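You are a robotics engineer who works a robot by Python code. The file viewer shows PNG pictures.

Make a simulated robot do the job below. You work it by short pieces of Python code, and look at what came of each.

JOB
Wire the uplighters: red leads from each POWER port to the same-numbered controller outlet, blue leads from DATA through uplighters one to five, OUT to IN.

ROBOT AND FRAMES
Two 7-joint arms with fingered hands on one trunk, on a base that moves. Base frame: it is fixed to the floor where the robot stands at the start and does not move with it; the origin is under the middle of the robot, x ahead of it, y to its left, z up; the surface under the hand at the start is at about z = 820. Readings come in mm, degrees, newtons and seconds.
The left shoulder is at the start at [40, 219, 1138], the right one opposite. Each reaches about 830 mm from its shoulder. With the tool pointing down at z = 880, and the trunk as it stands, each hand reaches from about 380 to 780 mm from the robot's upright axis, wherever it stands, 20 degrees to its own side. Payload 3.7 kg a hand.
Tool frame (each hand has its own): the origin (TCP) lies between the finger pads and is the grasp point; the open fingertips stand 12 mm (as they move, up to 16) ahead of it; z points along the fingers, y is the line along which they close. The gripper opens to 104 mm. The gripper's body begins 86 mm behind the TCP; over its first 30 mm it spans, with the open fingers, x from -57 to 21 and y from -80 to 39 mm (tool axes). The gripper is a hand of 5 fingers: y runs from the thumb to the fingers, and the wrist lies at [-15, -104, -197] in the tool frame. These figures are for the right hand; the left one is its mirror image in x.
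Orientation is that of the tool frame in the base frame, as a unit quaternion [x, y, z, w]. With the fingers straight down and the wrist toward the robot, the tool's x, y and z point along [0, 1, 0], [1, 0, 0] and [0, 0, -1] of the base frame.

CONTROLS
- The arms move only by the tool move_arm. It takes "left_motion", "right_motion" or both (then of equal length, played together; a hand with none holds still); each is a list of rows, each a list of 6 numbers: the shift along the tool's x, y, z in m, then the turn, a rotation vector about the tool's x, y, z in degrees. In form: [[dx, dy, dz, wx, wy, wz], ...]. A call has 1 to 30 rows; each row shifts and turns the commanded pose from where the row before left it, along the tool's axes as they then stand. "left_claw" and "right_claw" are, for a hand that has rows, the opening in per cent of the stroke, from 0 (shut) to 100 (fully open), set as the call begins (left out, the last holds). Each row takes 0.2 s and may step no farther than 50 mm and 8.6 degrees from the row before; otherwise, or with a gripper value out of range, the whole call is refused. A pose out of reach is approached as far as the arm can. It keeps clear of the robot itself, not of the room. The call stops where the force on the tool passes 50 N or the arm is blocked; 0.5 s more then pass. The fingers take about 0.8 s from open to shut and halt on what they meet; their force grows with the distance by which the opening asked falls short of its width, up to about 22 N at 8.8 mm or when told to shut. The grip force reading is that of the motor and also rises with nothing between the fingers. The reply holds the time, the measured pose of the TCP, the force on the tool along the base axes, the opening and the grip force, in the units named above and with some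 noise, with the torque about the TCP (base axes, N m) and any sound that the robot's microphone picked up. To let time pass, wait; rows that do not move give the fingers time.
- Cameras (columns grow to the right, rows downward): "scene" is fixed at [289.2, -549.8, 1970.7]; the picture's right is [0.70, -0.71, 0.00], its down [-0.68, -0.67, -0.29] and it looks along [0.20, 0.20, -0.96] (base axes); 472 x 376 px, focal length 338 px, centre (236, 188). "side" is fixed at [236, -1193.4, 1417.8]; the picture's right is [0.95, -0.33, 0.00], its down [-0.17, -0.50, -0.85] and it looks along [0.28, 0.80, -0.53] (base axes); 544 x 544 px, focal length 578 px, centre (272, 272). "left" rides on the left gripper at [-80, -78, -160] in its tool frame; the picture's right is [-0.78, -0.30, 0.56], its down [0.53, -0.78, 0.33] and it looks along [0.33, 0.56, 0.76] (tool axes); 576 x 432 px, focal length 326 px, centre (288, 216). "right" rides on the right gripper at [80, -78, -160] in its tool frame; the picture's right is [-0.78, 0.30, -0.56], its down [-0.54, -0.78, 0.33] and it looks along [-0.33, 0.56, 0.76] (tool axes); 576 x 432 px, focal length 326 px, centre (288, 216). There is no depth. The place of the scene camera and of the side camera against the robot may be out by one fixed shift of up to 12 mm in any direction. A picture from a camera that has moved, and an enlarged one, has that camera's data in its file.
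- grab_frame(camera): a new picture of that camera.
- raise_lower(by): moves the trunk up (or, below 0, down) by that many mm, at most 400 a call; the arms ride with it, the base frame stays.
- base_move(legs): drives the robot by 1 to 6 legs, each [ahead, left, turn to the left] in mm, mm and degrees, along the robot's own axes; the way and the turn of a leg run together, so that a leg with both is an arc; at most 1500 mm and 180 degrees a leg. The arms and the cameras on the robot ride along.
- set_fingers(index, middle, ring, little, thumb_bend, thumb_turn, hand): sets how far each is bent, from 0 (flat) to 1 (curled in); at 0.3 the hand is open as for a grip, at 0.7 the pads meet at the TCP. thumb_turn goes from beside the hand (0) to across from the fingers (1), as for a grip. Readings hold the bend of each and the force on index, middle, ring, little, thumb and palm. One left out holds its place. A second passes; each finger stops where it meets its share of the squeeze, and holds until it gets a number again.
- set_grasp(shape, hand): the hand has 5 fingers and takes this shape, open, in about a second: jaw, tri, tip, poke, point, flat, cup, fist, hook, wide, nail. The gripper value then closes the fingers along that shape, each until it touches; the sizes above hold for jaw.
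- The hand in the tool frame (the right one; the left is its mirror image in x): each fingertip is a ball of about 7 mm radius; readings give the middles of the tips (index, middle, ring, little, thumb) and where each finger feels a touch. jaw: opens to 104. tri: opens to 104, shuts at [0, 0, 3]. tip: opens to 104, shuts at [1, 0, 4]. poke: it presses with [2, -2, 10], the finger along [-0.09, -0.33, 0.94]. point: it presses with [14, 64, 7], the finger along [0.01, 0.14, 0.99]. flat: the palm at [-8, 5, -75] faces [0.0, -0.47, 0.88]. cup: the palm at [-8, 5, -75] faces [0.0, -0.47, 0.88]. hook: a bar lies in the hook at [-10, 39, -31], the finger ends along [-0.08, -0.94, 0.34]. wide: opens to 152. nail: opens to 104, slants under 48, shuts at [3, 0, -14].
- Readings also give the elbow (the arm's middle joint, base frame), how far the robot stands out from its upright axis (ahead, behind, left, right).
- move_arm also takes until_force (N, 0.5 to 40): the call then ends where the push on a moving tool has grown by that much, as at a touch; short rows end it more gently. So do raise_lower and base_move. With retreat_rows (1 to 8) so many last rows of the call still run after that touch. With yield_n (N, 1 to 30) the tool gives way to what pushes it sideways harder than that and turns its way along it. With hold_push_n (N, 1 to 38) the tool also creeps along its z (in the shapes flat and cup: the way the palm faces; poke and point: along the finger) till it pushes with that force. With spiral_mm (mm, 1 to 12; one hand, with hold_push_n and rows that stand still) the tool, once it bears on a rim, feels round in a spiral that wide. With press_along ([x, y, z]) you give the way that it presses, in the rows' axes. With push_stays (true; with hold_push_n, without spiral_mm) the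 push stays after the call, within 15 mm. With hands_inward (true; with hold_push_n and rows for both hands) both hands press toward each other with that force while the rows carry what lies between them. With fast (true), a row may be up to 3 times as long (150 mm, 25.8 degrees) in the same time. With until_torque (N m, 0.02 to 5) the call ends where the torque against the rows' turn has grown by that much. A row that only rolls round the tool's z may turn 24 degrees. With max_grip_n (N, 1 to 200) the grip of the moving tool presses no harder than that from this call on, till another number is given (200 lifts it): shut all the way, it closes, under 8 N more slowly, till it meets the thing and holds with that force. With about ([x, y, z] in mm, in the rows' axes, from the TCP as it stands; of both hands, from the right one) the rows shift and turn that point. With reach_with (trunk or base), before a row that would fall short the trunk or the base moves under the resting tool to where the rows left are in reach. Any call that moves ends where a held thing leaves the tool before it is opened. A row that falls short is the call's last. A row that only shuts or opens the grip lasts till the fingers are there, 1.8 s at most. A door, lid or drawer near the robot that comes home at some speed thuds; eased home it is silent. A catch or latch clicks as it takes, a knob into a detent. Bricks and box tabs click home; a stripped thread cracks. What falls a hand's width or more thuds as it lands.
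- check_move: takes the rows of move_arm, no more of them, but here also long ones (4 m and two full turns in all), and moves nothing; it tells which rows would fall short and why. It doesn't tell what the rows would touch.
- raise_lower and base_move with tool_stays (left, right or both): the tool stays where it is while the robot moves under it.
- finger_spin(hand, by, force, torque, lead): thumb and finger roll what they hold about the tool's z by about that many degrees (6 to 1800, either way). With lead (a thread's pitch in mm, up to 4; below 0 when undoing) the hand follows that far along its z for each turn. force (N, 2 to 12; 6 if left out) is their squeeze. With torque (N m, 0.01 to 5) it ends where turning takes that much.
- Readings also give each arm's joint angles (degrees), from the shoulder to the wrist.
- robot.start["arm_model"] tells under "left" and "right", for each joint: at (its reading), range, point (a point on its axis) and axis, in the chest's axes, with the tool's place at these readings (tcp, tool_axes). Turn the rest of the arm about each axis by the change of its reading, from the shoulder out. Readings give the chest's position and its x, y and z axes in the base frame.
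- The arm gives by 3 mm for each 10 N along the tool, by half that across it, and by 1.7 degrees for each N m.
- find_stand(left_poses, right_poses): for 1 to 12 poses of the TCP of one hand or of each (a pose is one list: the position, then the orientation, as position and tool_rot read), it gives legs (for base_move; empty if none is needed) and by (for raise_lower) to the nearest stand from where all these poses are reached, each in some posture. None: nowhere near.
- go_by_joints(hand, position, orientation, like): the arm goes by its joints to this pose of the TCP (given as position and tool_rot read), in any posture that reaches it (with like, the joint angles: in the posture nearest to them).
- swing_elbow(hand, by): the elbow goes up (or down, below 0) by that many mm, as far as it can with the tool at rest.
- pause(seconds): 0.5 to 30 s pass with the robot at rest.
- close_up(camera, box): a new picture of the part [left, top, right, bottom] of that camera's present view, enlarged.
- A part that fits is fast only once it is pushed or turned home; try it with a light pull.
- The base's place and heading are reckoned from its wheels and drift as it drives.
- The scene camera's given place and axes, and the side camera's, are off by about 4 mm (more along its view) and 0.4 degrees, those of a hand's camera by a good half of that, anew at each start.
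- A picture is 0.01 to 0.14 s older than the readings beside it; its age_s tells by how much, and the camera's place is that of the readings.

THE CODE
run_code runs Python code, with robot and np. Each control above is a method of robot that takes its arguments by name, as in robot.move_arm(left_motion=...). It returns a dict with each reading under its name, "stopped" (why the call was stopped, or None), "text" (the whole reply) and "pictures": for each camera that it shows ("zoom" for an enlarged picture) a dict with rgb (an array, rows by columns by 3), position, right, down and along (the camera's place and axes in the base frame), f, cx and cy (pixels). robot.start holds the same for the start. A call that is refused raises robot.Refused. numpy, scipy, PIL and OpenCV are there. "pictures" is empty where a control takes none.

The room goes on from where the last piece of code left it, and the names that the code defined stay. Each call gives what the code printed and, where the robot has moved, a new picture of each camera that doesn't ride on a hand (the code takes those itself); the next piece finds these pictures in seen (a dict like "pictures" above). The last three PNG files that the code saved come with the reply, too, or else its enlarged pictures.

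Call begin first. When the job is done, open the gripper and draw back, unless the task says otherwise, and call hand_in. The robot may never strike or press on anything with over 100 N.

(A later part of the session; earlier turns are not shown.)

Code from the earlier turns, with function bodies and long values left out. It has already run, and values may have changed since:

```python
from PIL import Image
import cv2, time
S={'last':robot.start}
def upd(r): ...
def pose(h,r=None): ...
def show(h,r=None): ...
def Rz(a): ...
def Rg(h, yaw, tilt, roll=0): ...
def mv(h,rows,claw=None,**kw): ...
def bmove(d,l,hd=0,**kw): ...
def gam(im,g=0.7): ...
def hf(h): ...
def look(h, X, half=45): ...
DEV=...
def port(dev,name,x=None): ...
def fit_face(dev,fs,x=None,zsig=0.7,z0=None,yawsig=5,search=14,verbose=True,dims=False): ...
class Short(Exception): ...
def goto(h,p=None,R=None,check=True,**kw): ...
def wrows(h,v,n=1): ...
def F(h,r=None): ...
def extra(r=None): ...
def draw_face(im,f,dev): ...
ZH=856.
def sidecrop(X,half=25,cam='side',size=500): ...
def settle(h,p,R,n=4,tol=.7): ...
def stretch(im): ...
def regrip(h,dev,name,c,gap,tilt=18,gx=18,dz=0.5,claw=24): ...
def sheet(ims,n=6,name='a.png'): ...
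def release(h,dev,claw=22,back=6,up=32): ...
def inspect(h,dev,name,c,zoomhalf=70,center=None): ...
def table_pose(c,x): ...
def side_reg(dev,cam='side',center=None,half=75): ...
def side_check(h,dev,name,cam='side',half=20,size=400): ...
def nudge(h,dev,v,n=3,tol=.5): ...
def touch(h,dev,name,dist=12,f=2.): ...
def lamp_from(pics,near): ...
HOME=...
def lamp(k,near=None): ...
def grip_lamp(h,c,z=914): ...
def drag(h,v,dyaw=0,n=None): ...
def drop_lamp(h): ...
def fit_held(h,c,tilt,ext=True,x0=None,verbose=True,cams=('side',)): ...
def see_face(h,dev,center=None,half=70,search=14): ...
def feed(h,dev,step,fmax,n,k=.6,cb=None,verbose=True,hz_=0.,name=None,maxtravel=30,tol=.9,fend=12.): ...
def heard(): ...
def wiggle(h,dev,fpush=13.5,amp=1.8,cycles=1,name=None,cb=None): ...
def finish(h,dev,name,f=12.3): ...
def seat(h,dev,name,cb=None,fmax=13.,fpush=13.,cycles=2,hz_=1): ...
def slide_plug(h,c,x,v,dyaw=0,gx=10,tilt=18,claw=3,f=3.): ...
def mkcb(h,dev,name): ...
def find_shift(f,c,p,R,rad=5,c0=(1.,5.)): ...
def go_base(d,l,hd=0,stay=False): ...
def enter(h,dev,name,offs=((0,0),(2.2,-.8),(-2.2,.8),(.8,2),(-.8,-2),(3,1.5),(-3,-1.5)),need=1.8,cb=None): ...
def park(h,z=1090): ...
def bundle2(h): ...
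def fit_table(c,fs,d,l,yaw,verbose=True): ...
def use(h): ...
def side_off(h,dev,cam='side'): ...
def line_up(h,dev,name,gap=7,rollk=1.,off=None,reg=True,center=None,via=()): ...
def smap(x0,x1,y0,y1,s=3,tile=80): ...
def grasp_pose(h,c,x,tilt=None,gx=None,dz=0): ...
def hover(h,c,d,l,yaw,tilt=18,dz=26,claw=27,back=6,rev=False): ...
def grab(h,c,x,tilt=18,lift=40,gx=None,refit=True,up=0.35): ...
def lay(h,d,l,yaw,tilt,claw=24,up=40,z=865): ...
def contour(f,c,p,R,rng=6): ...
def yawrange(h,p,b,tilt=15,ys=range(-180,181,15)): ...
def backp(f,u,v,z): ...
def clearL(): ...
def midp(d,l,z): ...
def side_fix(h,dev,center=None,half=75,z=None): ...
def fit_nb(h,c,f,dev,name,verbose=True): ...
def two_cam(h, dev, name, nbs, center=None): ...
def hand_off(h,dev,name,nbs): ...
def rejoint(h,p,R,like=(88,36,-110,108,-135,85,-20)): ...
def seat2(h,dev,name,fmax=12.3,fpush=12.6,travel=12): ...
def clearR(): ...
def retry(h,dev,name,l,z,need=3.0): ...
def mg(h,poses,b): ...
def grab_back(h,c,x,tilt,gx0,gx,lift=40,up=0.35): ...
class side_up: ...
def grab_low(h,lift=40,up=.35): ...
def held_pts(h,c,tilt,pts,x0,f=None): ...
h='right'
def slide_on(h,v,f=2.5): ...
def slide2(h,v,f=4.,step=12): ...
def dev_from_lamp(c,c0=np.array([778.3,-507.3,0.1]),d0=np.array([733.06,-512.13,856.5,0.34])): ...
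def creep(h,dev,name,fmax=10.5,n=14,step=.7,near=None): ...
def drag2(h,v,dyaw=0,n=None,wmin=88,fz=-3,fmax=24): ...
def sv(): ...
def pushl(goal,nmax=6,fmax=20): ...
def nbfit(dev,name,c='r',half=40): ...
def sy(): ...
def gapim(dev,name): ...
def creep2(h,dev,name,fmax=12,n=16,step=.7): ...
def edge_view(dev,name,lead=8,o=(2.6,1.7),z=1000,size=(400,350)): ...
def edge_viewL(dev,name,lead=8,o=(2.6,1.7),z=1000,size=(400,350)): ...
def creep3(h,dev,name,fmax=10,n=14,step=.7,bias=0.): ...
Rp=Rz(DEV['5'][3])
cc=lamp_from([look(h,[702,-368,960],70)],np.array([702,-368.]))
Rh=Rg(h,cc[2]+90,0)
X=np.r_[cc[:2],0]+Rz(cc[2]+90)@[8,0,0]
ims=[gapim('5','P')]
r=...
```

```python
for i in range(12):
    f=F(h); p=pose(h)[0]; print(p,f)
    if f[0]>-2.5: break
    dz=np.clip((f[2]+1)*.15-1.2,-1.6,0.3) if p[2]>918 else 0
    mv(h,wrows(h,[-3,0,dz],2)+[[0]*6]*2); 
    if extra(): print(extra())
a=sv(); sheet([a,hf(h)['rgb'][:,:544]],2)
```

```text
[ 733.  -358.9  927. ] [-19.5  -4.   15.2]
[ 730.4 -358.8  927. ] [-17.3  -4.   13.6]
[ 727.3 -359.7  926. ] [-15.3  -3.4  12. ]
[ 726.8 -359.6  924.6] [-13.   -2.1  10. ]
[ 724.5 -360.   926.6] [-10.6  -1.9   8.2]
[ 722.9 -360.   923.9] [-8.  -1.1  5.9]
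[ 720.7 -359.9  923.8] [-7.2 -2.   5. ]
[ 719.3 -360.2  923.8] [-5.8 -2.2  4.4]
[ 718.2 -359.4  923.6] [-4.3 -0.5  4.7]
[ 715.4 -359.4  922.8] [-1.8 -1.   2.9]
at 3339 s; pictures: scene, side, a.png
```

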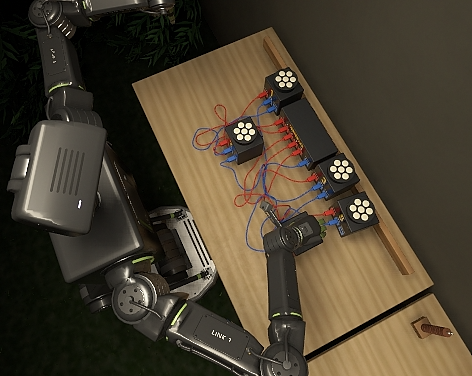

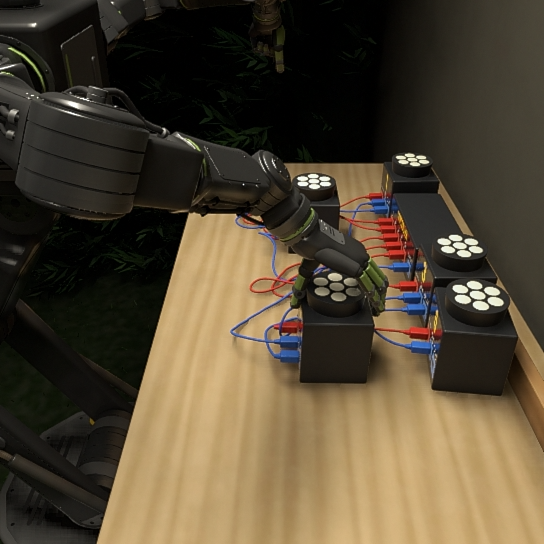

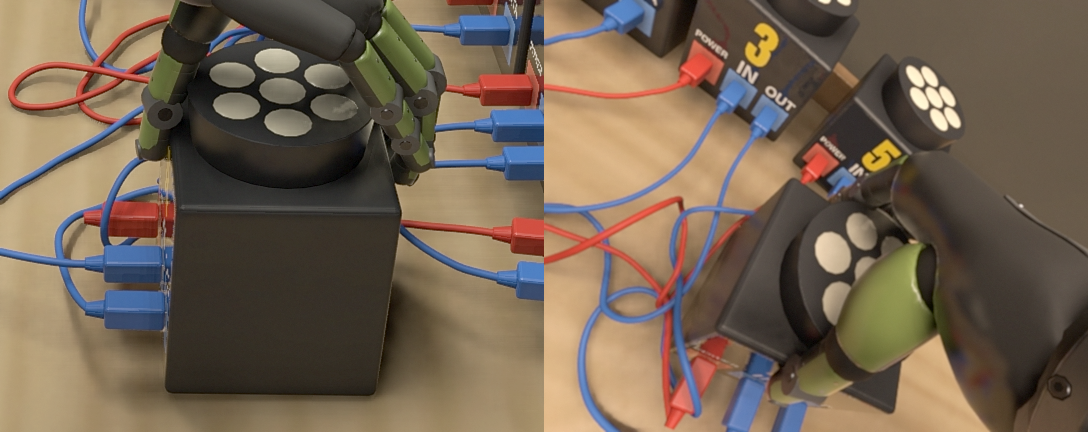

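```python
mv(h,wrows(h,[-2,0,0],2)); mv(h,[[0]*6]*7,claw=100); print(extra()); mv(h,wrows(h,[0,0,90],6),until_force=8)
goto(h,[670,-430,1040],Rg(h,55,4)); upd(robot.set_grasp(shape='tip',hand=h)); goto(h,[640,-480,1040],Rg(h,20,12),claw=25); clearR()
c4=lamp('4',(705,-365)); print(c4)
goto(h,[600,-420,1000],Rg(h,10,15)); goto(h,[600,-385,950],Rg(h,5,20))
DEV['4']=np.r_[np.r_[c4[:2]+[3.2,-3],856.5]-Rz(c4[2])@[48,0,0],c4[2]]; g=look(h,DEV['4'][:3]+[0,0,10],80); x4=fit_face('4',[g],zsig=1,z0=ZH,search=6); print(DEV['4'])
sheet([draw_face(g['rgb'].copy(),g,'4'),look('side',DEV['4'][:3],70)['rgb'][56:488]][:1],1); Image.fromarray(gam(look('side',DEV['4'][:3],70)['rgb'])).save('b.png')
```

```text
[]
right q [ 123.9  100.1 -110.9  126.1 -124.6   95.9  -91.3] elbow [ 244.5 -674.1 1187.3] chest [ 230.7 -140.1 1209.8]
[ 703.8 -365.7    0.3]
face 4 [659.52, -370.18, 855.99, 0.22] n 42 mad 0.11
[ 659.  -368.9  856.5    0.3]
at 3358 s; pictures: scene, side, a.png, b.png
```

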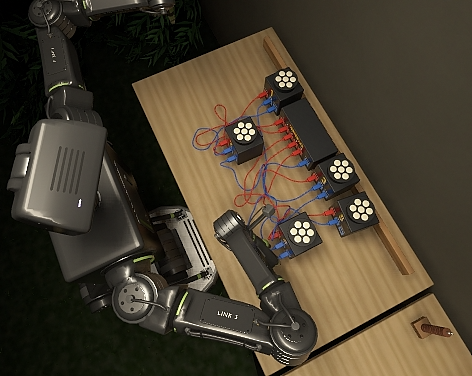

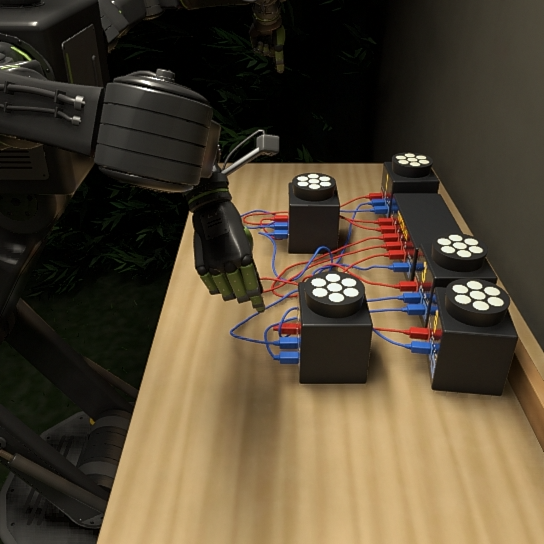

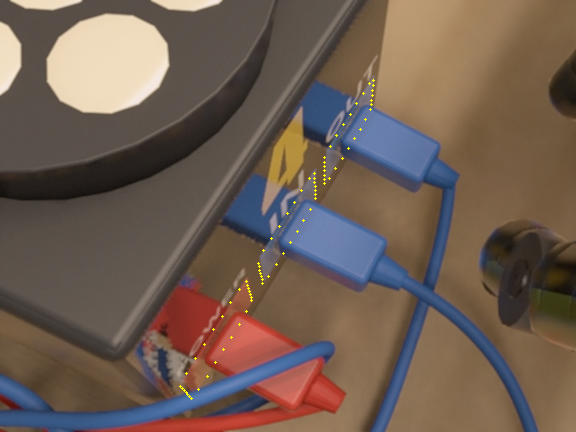

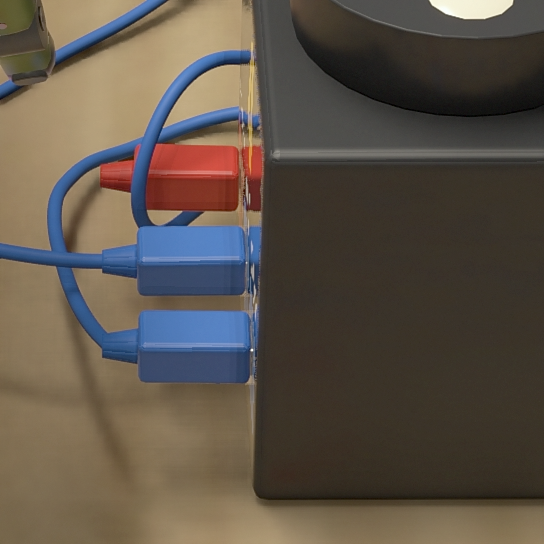

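```python
R=Rg(h,0,20); off=R@[0,0,3.6]; tg=np.array([640,-371,884.])-off
r=goto(h,tg+[-8,0,20],R,step=8,until_force=3); r=goto(h,tg,R,step=4,until_force=2); print(r['stopped'],settle(h,tg,R,n=2,tol=1),F(h))
r=mv(h,wrows(h,[18,0,0],14),until_force=3); mv(h,[[0]*6]*2); show(h); print(S['last'].get('right_touch'))
def lamp4():
    c=lamp('4',S['c4'])
    return c
S['c4']=c4; ims=[gapim('5','P')]; x0=pose(h)[0][0]
for i in range(4):
    dz=np.clip(884-(pose(h)[0]+off)[2],-1,1)*.5
    r=mv(h,wrows(h,[6,0,dz],4)+[[0]*6]*2); c=lamp4(); S['c4']=c if c is not None else S['c4']; print(pose(h)[0],F(h),r['right_finger forces'],c,extra() or ''); ims.append(gapim('5','P'))
    if np.linalg.norm(F(h))>18: break
sheet(ims,5,'b.png'); sheet([look('side',[720,-370,885],130)['rgb'][56:488]],1)
```

```text
None [-0.2 -0.7  0. ] [-1.1 -1.  -0.3]
right t 3367.6 p [ 650.5 -371.4  888.3] F [-3.2  1.1 -0.4] w 26.6 g 0.1 ff [0.5, 0.0, 0.1, 0.0, 2.1, 0.0] stop None
[[5.1, 20.2, 5.5], None, None, None, [6.1, -21.9, 6.8]]
[ 652.3 -371.9  887.6] [-12.4   0.9   2.2] [6.4, 0.1, 0.0, 0.0, 5.9, 0.0] [ 703.8 -365.7    0.3] 
[ 657.8 -371.9  887. ] [-13.1  -0.2  -0. ] [5.7, 0.0, 0.0, 0.1, 7.7, 0.0] [ 710.3 -366.1    0.4] 
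[ 663.4 -370.9  887.7] [-13.9  -0.2   0.8] [8.5, 0.0, 0.1, 0.0, 5.2, 0.0] [ 714.9 -366.2    0.2] 
[ 669.2 -372.4  888.8] [-14.5  -1.8   0.7] [11.2, 0.1, 0.0, 0.0, 3.3, 0.0] [ 719.4 -365.8    1.5]
at 3374 s; pictures: scene, side, b.png, a.png
```

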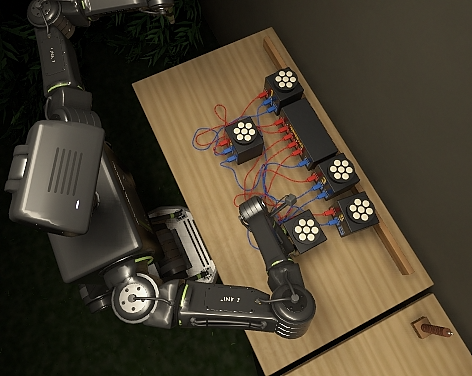

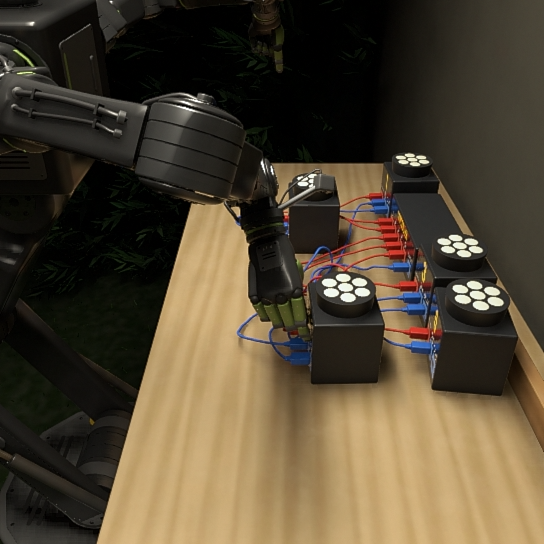

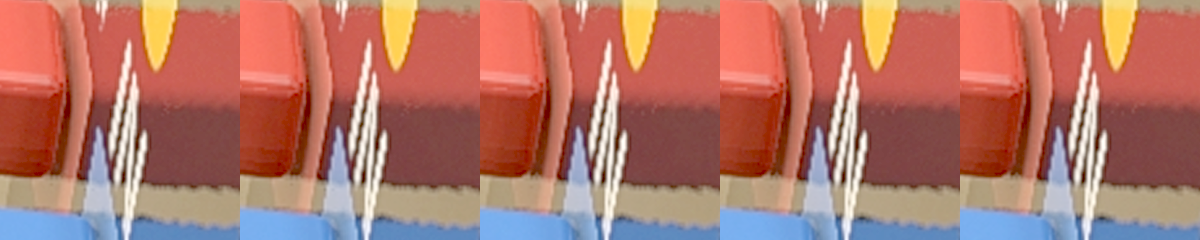

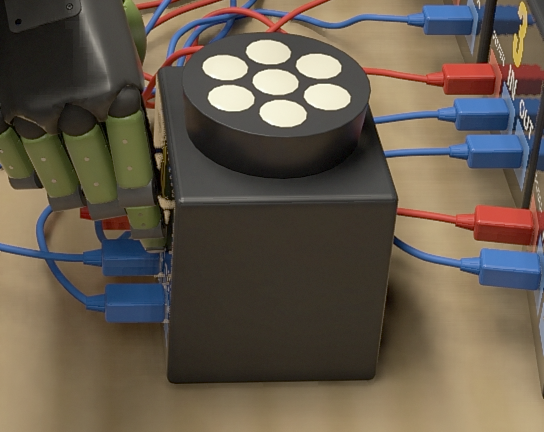

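```python
ims=[]
for i in range(6):
    s=min(6,738.5-S['c4'][0])
    if s<1: break
    dz=np.clip(884-(pose(h)[0]+off)[2],-1,1)*.5
    r=mv(h,wrows(h,[s,0,dz],4)+[[0]*6]*2); c=lamp4(); print(pose(h)[0],F(h),r['right_finger forces'],c,extra() or ''); ims.append(gapim('5','P'))
    if c is None: break
    S['c4']=c
    if np.linalg.norm(F(h))>18: break
mv(h,wrows(h,[-12,0,2],5)); r=mv(h,wrows(h,[-8,0,50],6),until_force=3); p=pose(h)[0]; goto(h,[p[0]-20,p[1]-10,1010])
ims.append(gapim('5','P')); sheet(ims,len(ims),'b.png'); sheet([look('side',[760,-370,875],130)['rgb'][56:488]],1)
```

```text
[ 676.1 -372.7  887.6] [-13.1  -1.6   0.8] [8.5, 0.0, 0.0, 0.0, 4.4, 0.0] [ 725.3 -365.5    3.3] 
[ 682.8 -373.2  887.7] [-14.5  -2.4   2.3] [8.8, 0.1, 0.0, 0.0, 5.6, 0.1] [ 730.7 -365.     4.5] 
[ 688.2 -373.4  889. ] [-14.2  -2.7   2.5] [8.3, 0.0, 0.0, 0.0, 6.0, 0.0] [ 736.2 -364.2    5.4] 
[ 690.6 -372.7  887.3] [-14.9  -2.9   2.6] [8.7, 0.0, 0.0, 0.0, 6.4, 0.0] [ 738.1 -363.9    5.6] 
goto short right [ 1.6 -1.3 -3.9] 0.1 []
at 3384 s; pictures: scene, side, b.png, a.png
```

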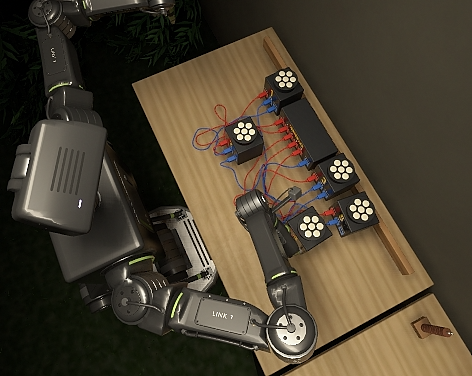

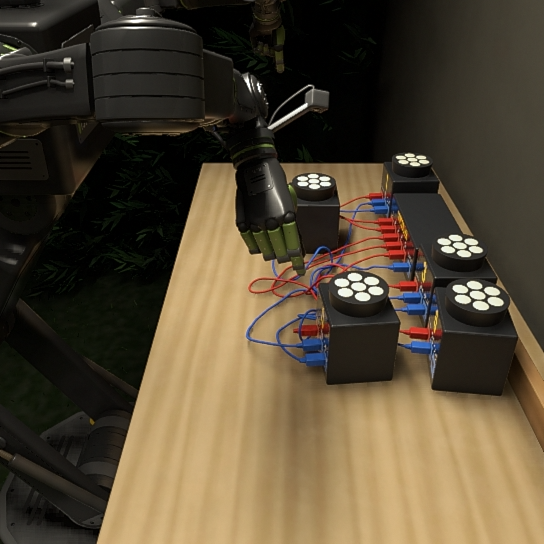

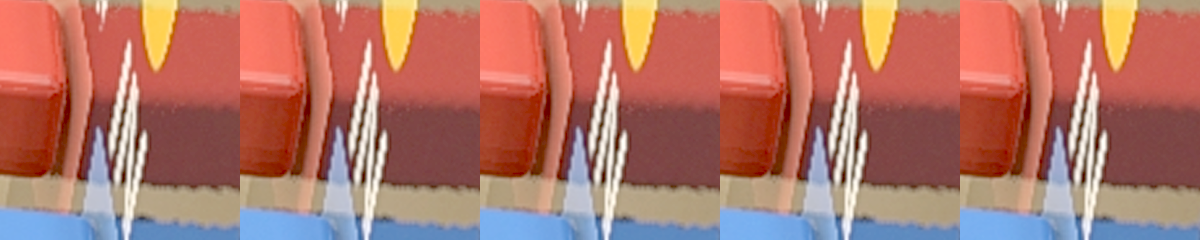

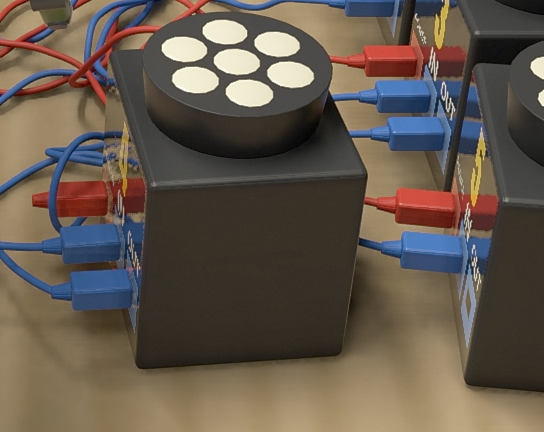

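```python
upd(robot.pause(seconds=30)); c4=lamp('4',S['c4']); DEV['4']=np.r_[np.r_[c4[:2]+[3.5,-4],856.5]-Rz(c4[2])@[48,0,0],c4[2]]
goto(h,[660,-400,1030],Rg(h,12,8)); ims=[]
for d_,n_,o in [('4','OUT',(0,0)),('4','IN',(0,0)),('4','P',(0,0)),('5','IN',(2.2,0)),('5','P',(2.2,0)),('3','OUT',(2.2,0)),('3','IN',(2.2,0)),('3','P',(2.2,0)),('C','DATA',(2.2,0))]:
    try: ims.append(edge_view(d_,n_,o=o,size=(360,315)))
    except Short as e: print(n_,'short',str(e)[:150])
sheet(ims,5); goto(h,[760,-250,1020]); goto(h,[680,-400,1040],Rg(h,15,8)); clearR()
sheet([stretch(sidecrop(port('2','IN')-[10,0,0],45,'side',600)['rgb'])],1,'b.png')
```

```text
goto short right [-3.2  0.2  2.8] 0.2 []
goto short right [ 1.8 -0.7  3. ] 0.2 []
right q [ 128.9   99.6 -115.9  125.2 -125.1   95.9  -91.7] elbow [ 247.8 -674.2 1182.3] chest [ 231.3 -139.5 1211. ]
at 3432 s; pictures: scene, side, a.png, b.png
```

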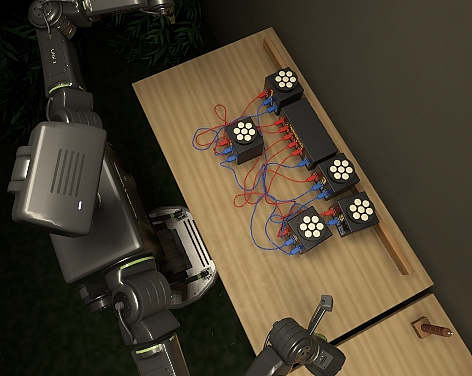

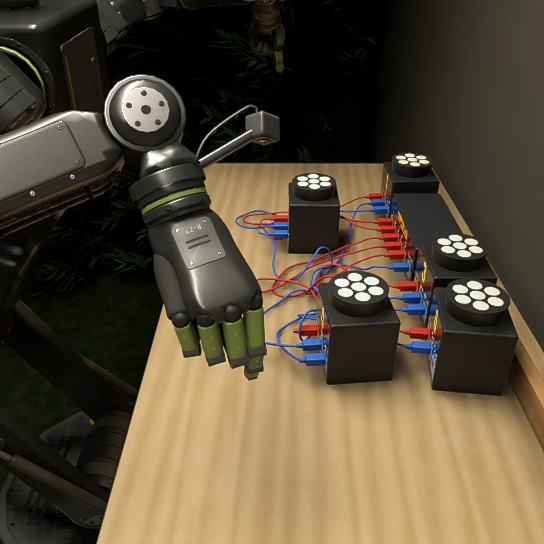

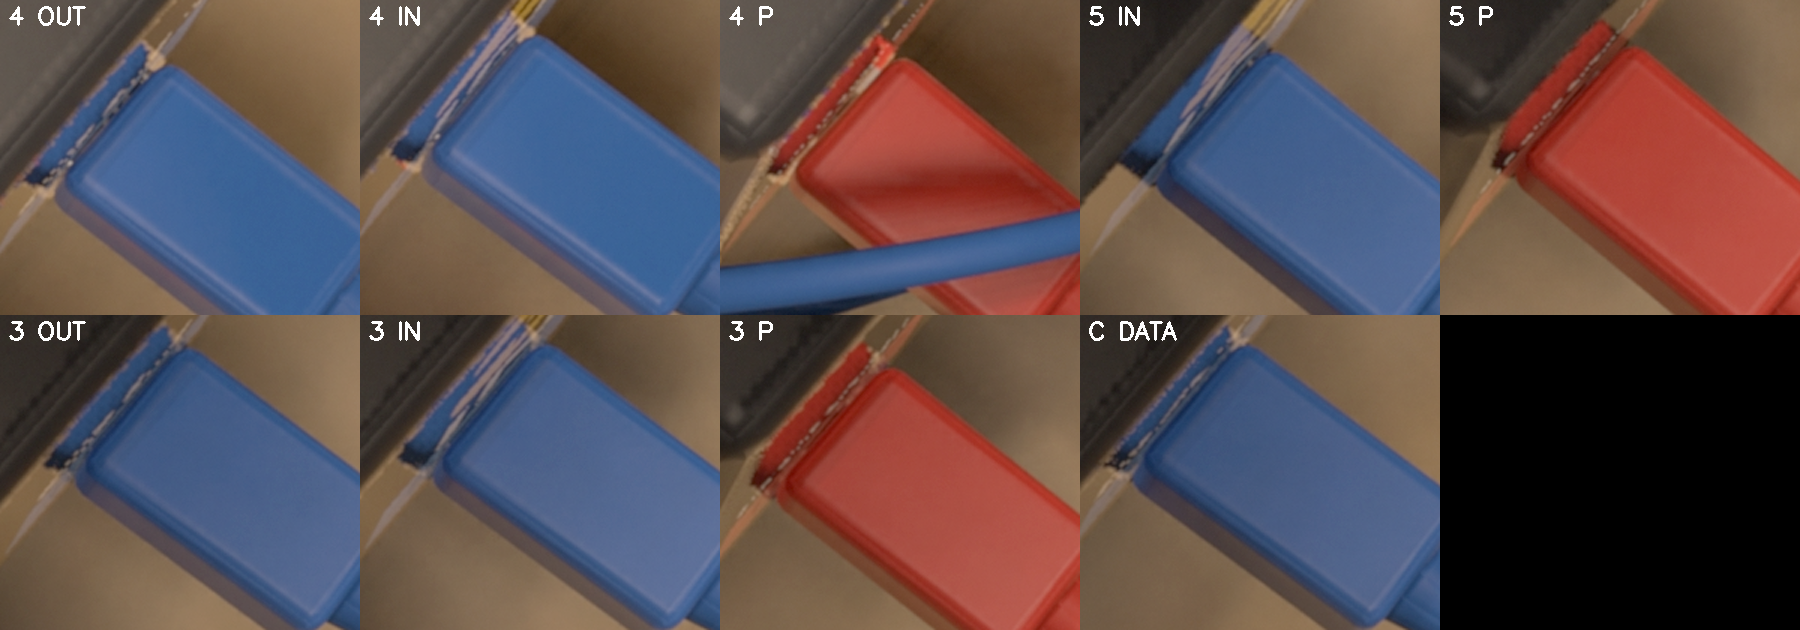

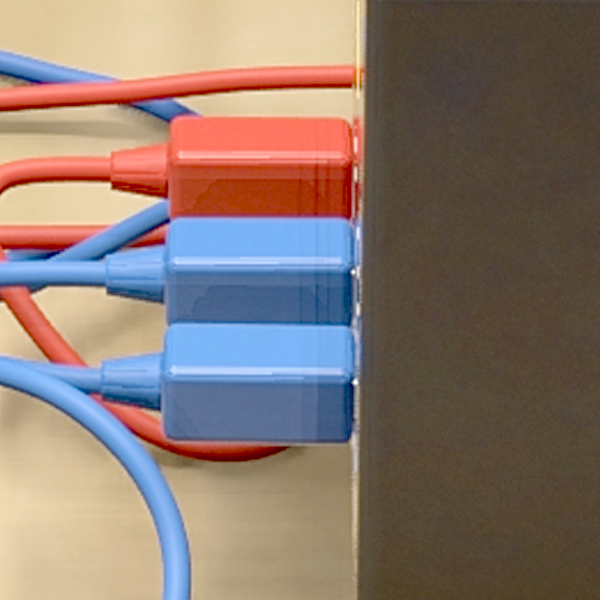

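```python
upd(robot.move_arm(left_motion=[[0]*6]*5,right_motion=[[0]*6]*5,left_claw=100,right_claw=100)); bmove(70,-138)
upd(robot.pause(seconds=3))
for k in '12345':
    c=lamp(k,(738,-364) if k=='4' else None); print(k,c,'moved %.1f'%np.linalg.norm(c[:2]-np.array(HOME[k][:2])),'turned %.1f'%(c[2]-HOME[k][2]))
s0=robot.start['pictures']['scene']['rgb']; s1=robot.grab_frame(camera='scene')['pictures']['scene']['rgb']
Image.fromarray(np.hstack([cv2.resize(s[20:376,130:472],None,fx=2,fy=2,interpolation=cv2.INTER_CUBIC) for s in (s0,s1)])).save('b.png')
Image.fromarray(gam(np.array(smap(500,990,-470,230,1.9)))).save('a.png'); show('right'); show('left')
```

```text
base [  64.4 -137.     0.4] None
1 [913.5 122.7   1.1] moved 0.4 turned 1.3
2 [696.9   8.3  -0.9] moved 0.2 turned -0.0
3 [ 913.7 -246.6   -0.4] moved 1.2 turned -0.1
4 [ 738.1 -363.9    5.6] moved 36.0 turned 5.8
5 [ 900.5 -385.3   -7.3] moved 0.3 turned -0.1
right t 3438.6 p [ 428.1 -636.9 1058.9] F [-0.2  1.3 -0.2] w 96.6 g 0.1 ff [0.0, 0.0, 0.1, 0.0, 0.0, 0.1] stop None
left t 3438.6 p [ 463.5  419.9 1078.2] F [ 0.2 -0.3 -0.9] w 104.0 g 0.0 ff [0.1, 0.1, 0.0, 0.0, 0.0, 0.0] stop None
at 3439 s; pictures: scene, side, b.png, a.png
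```

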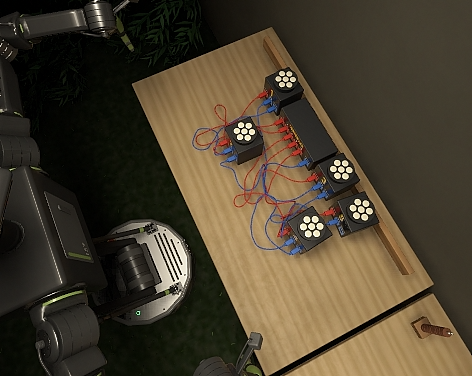

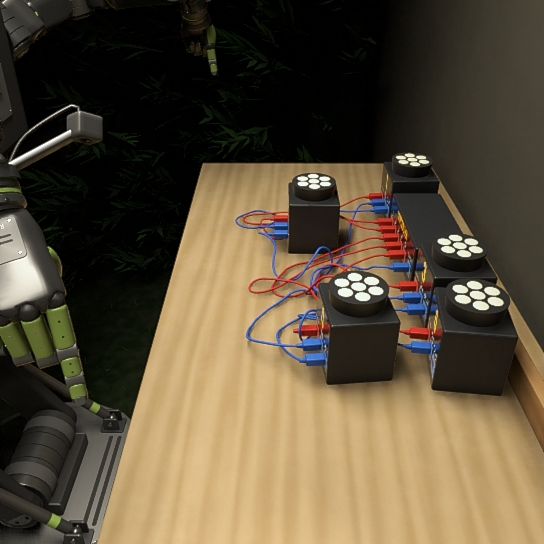

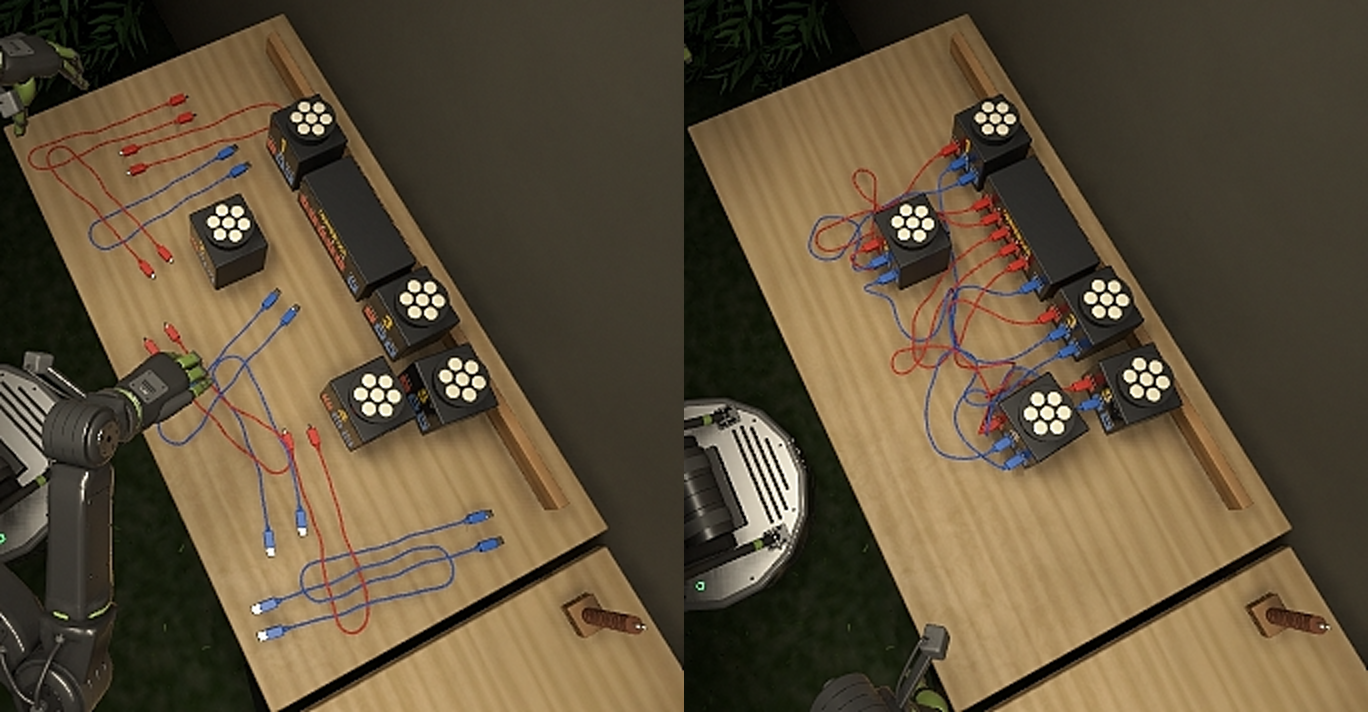

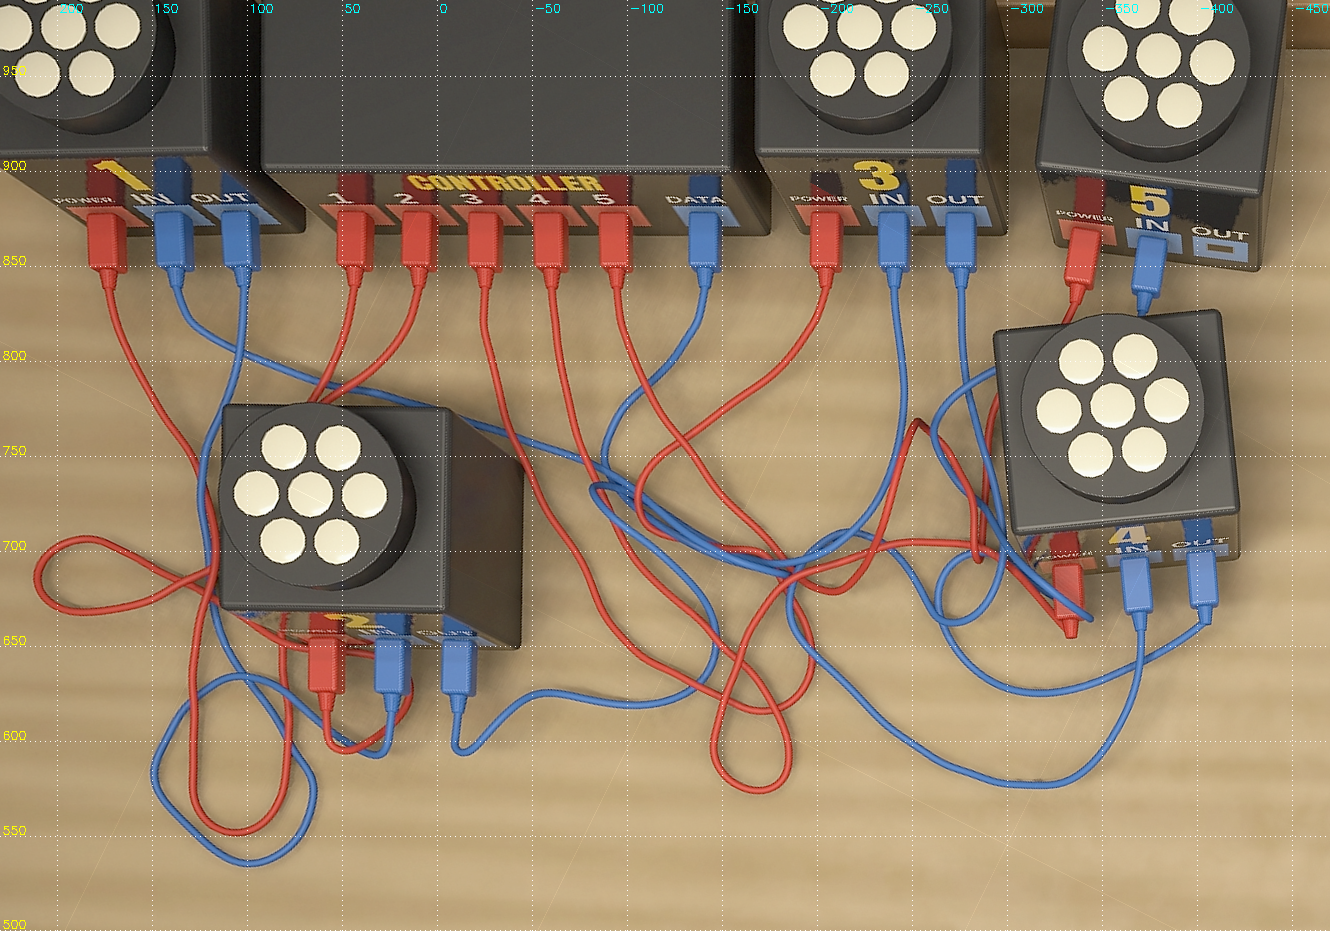

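Request:
hand_in()

```text
Handed in.
```

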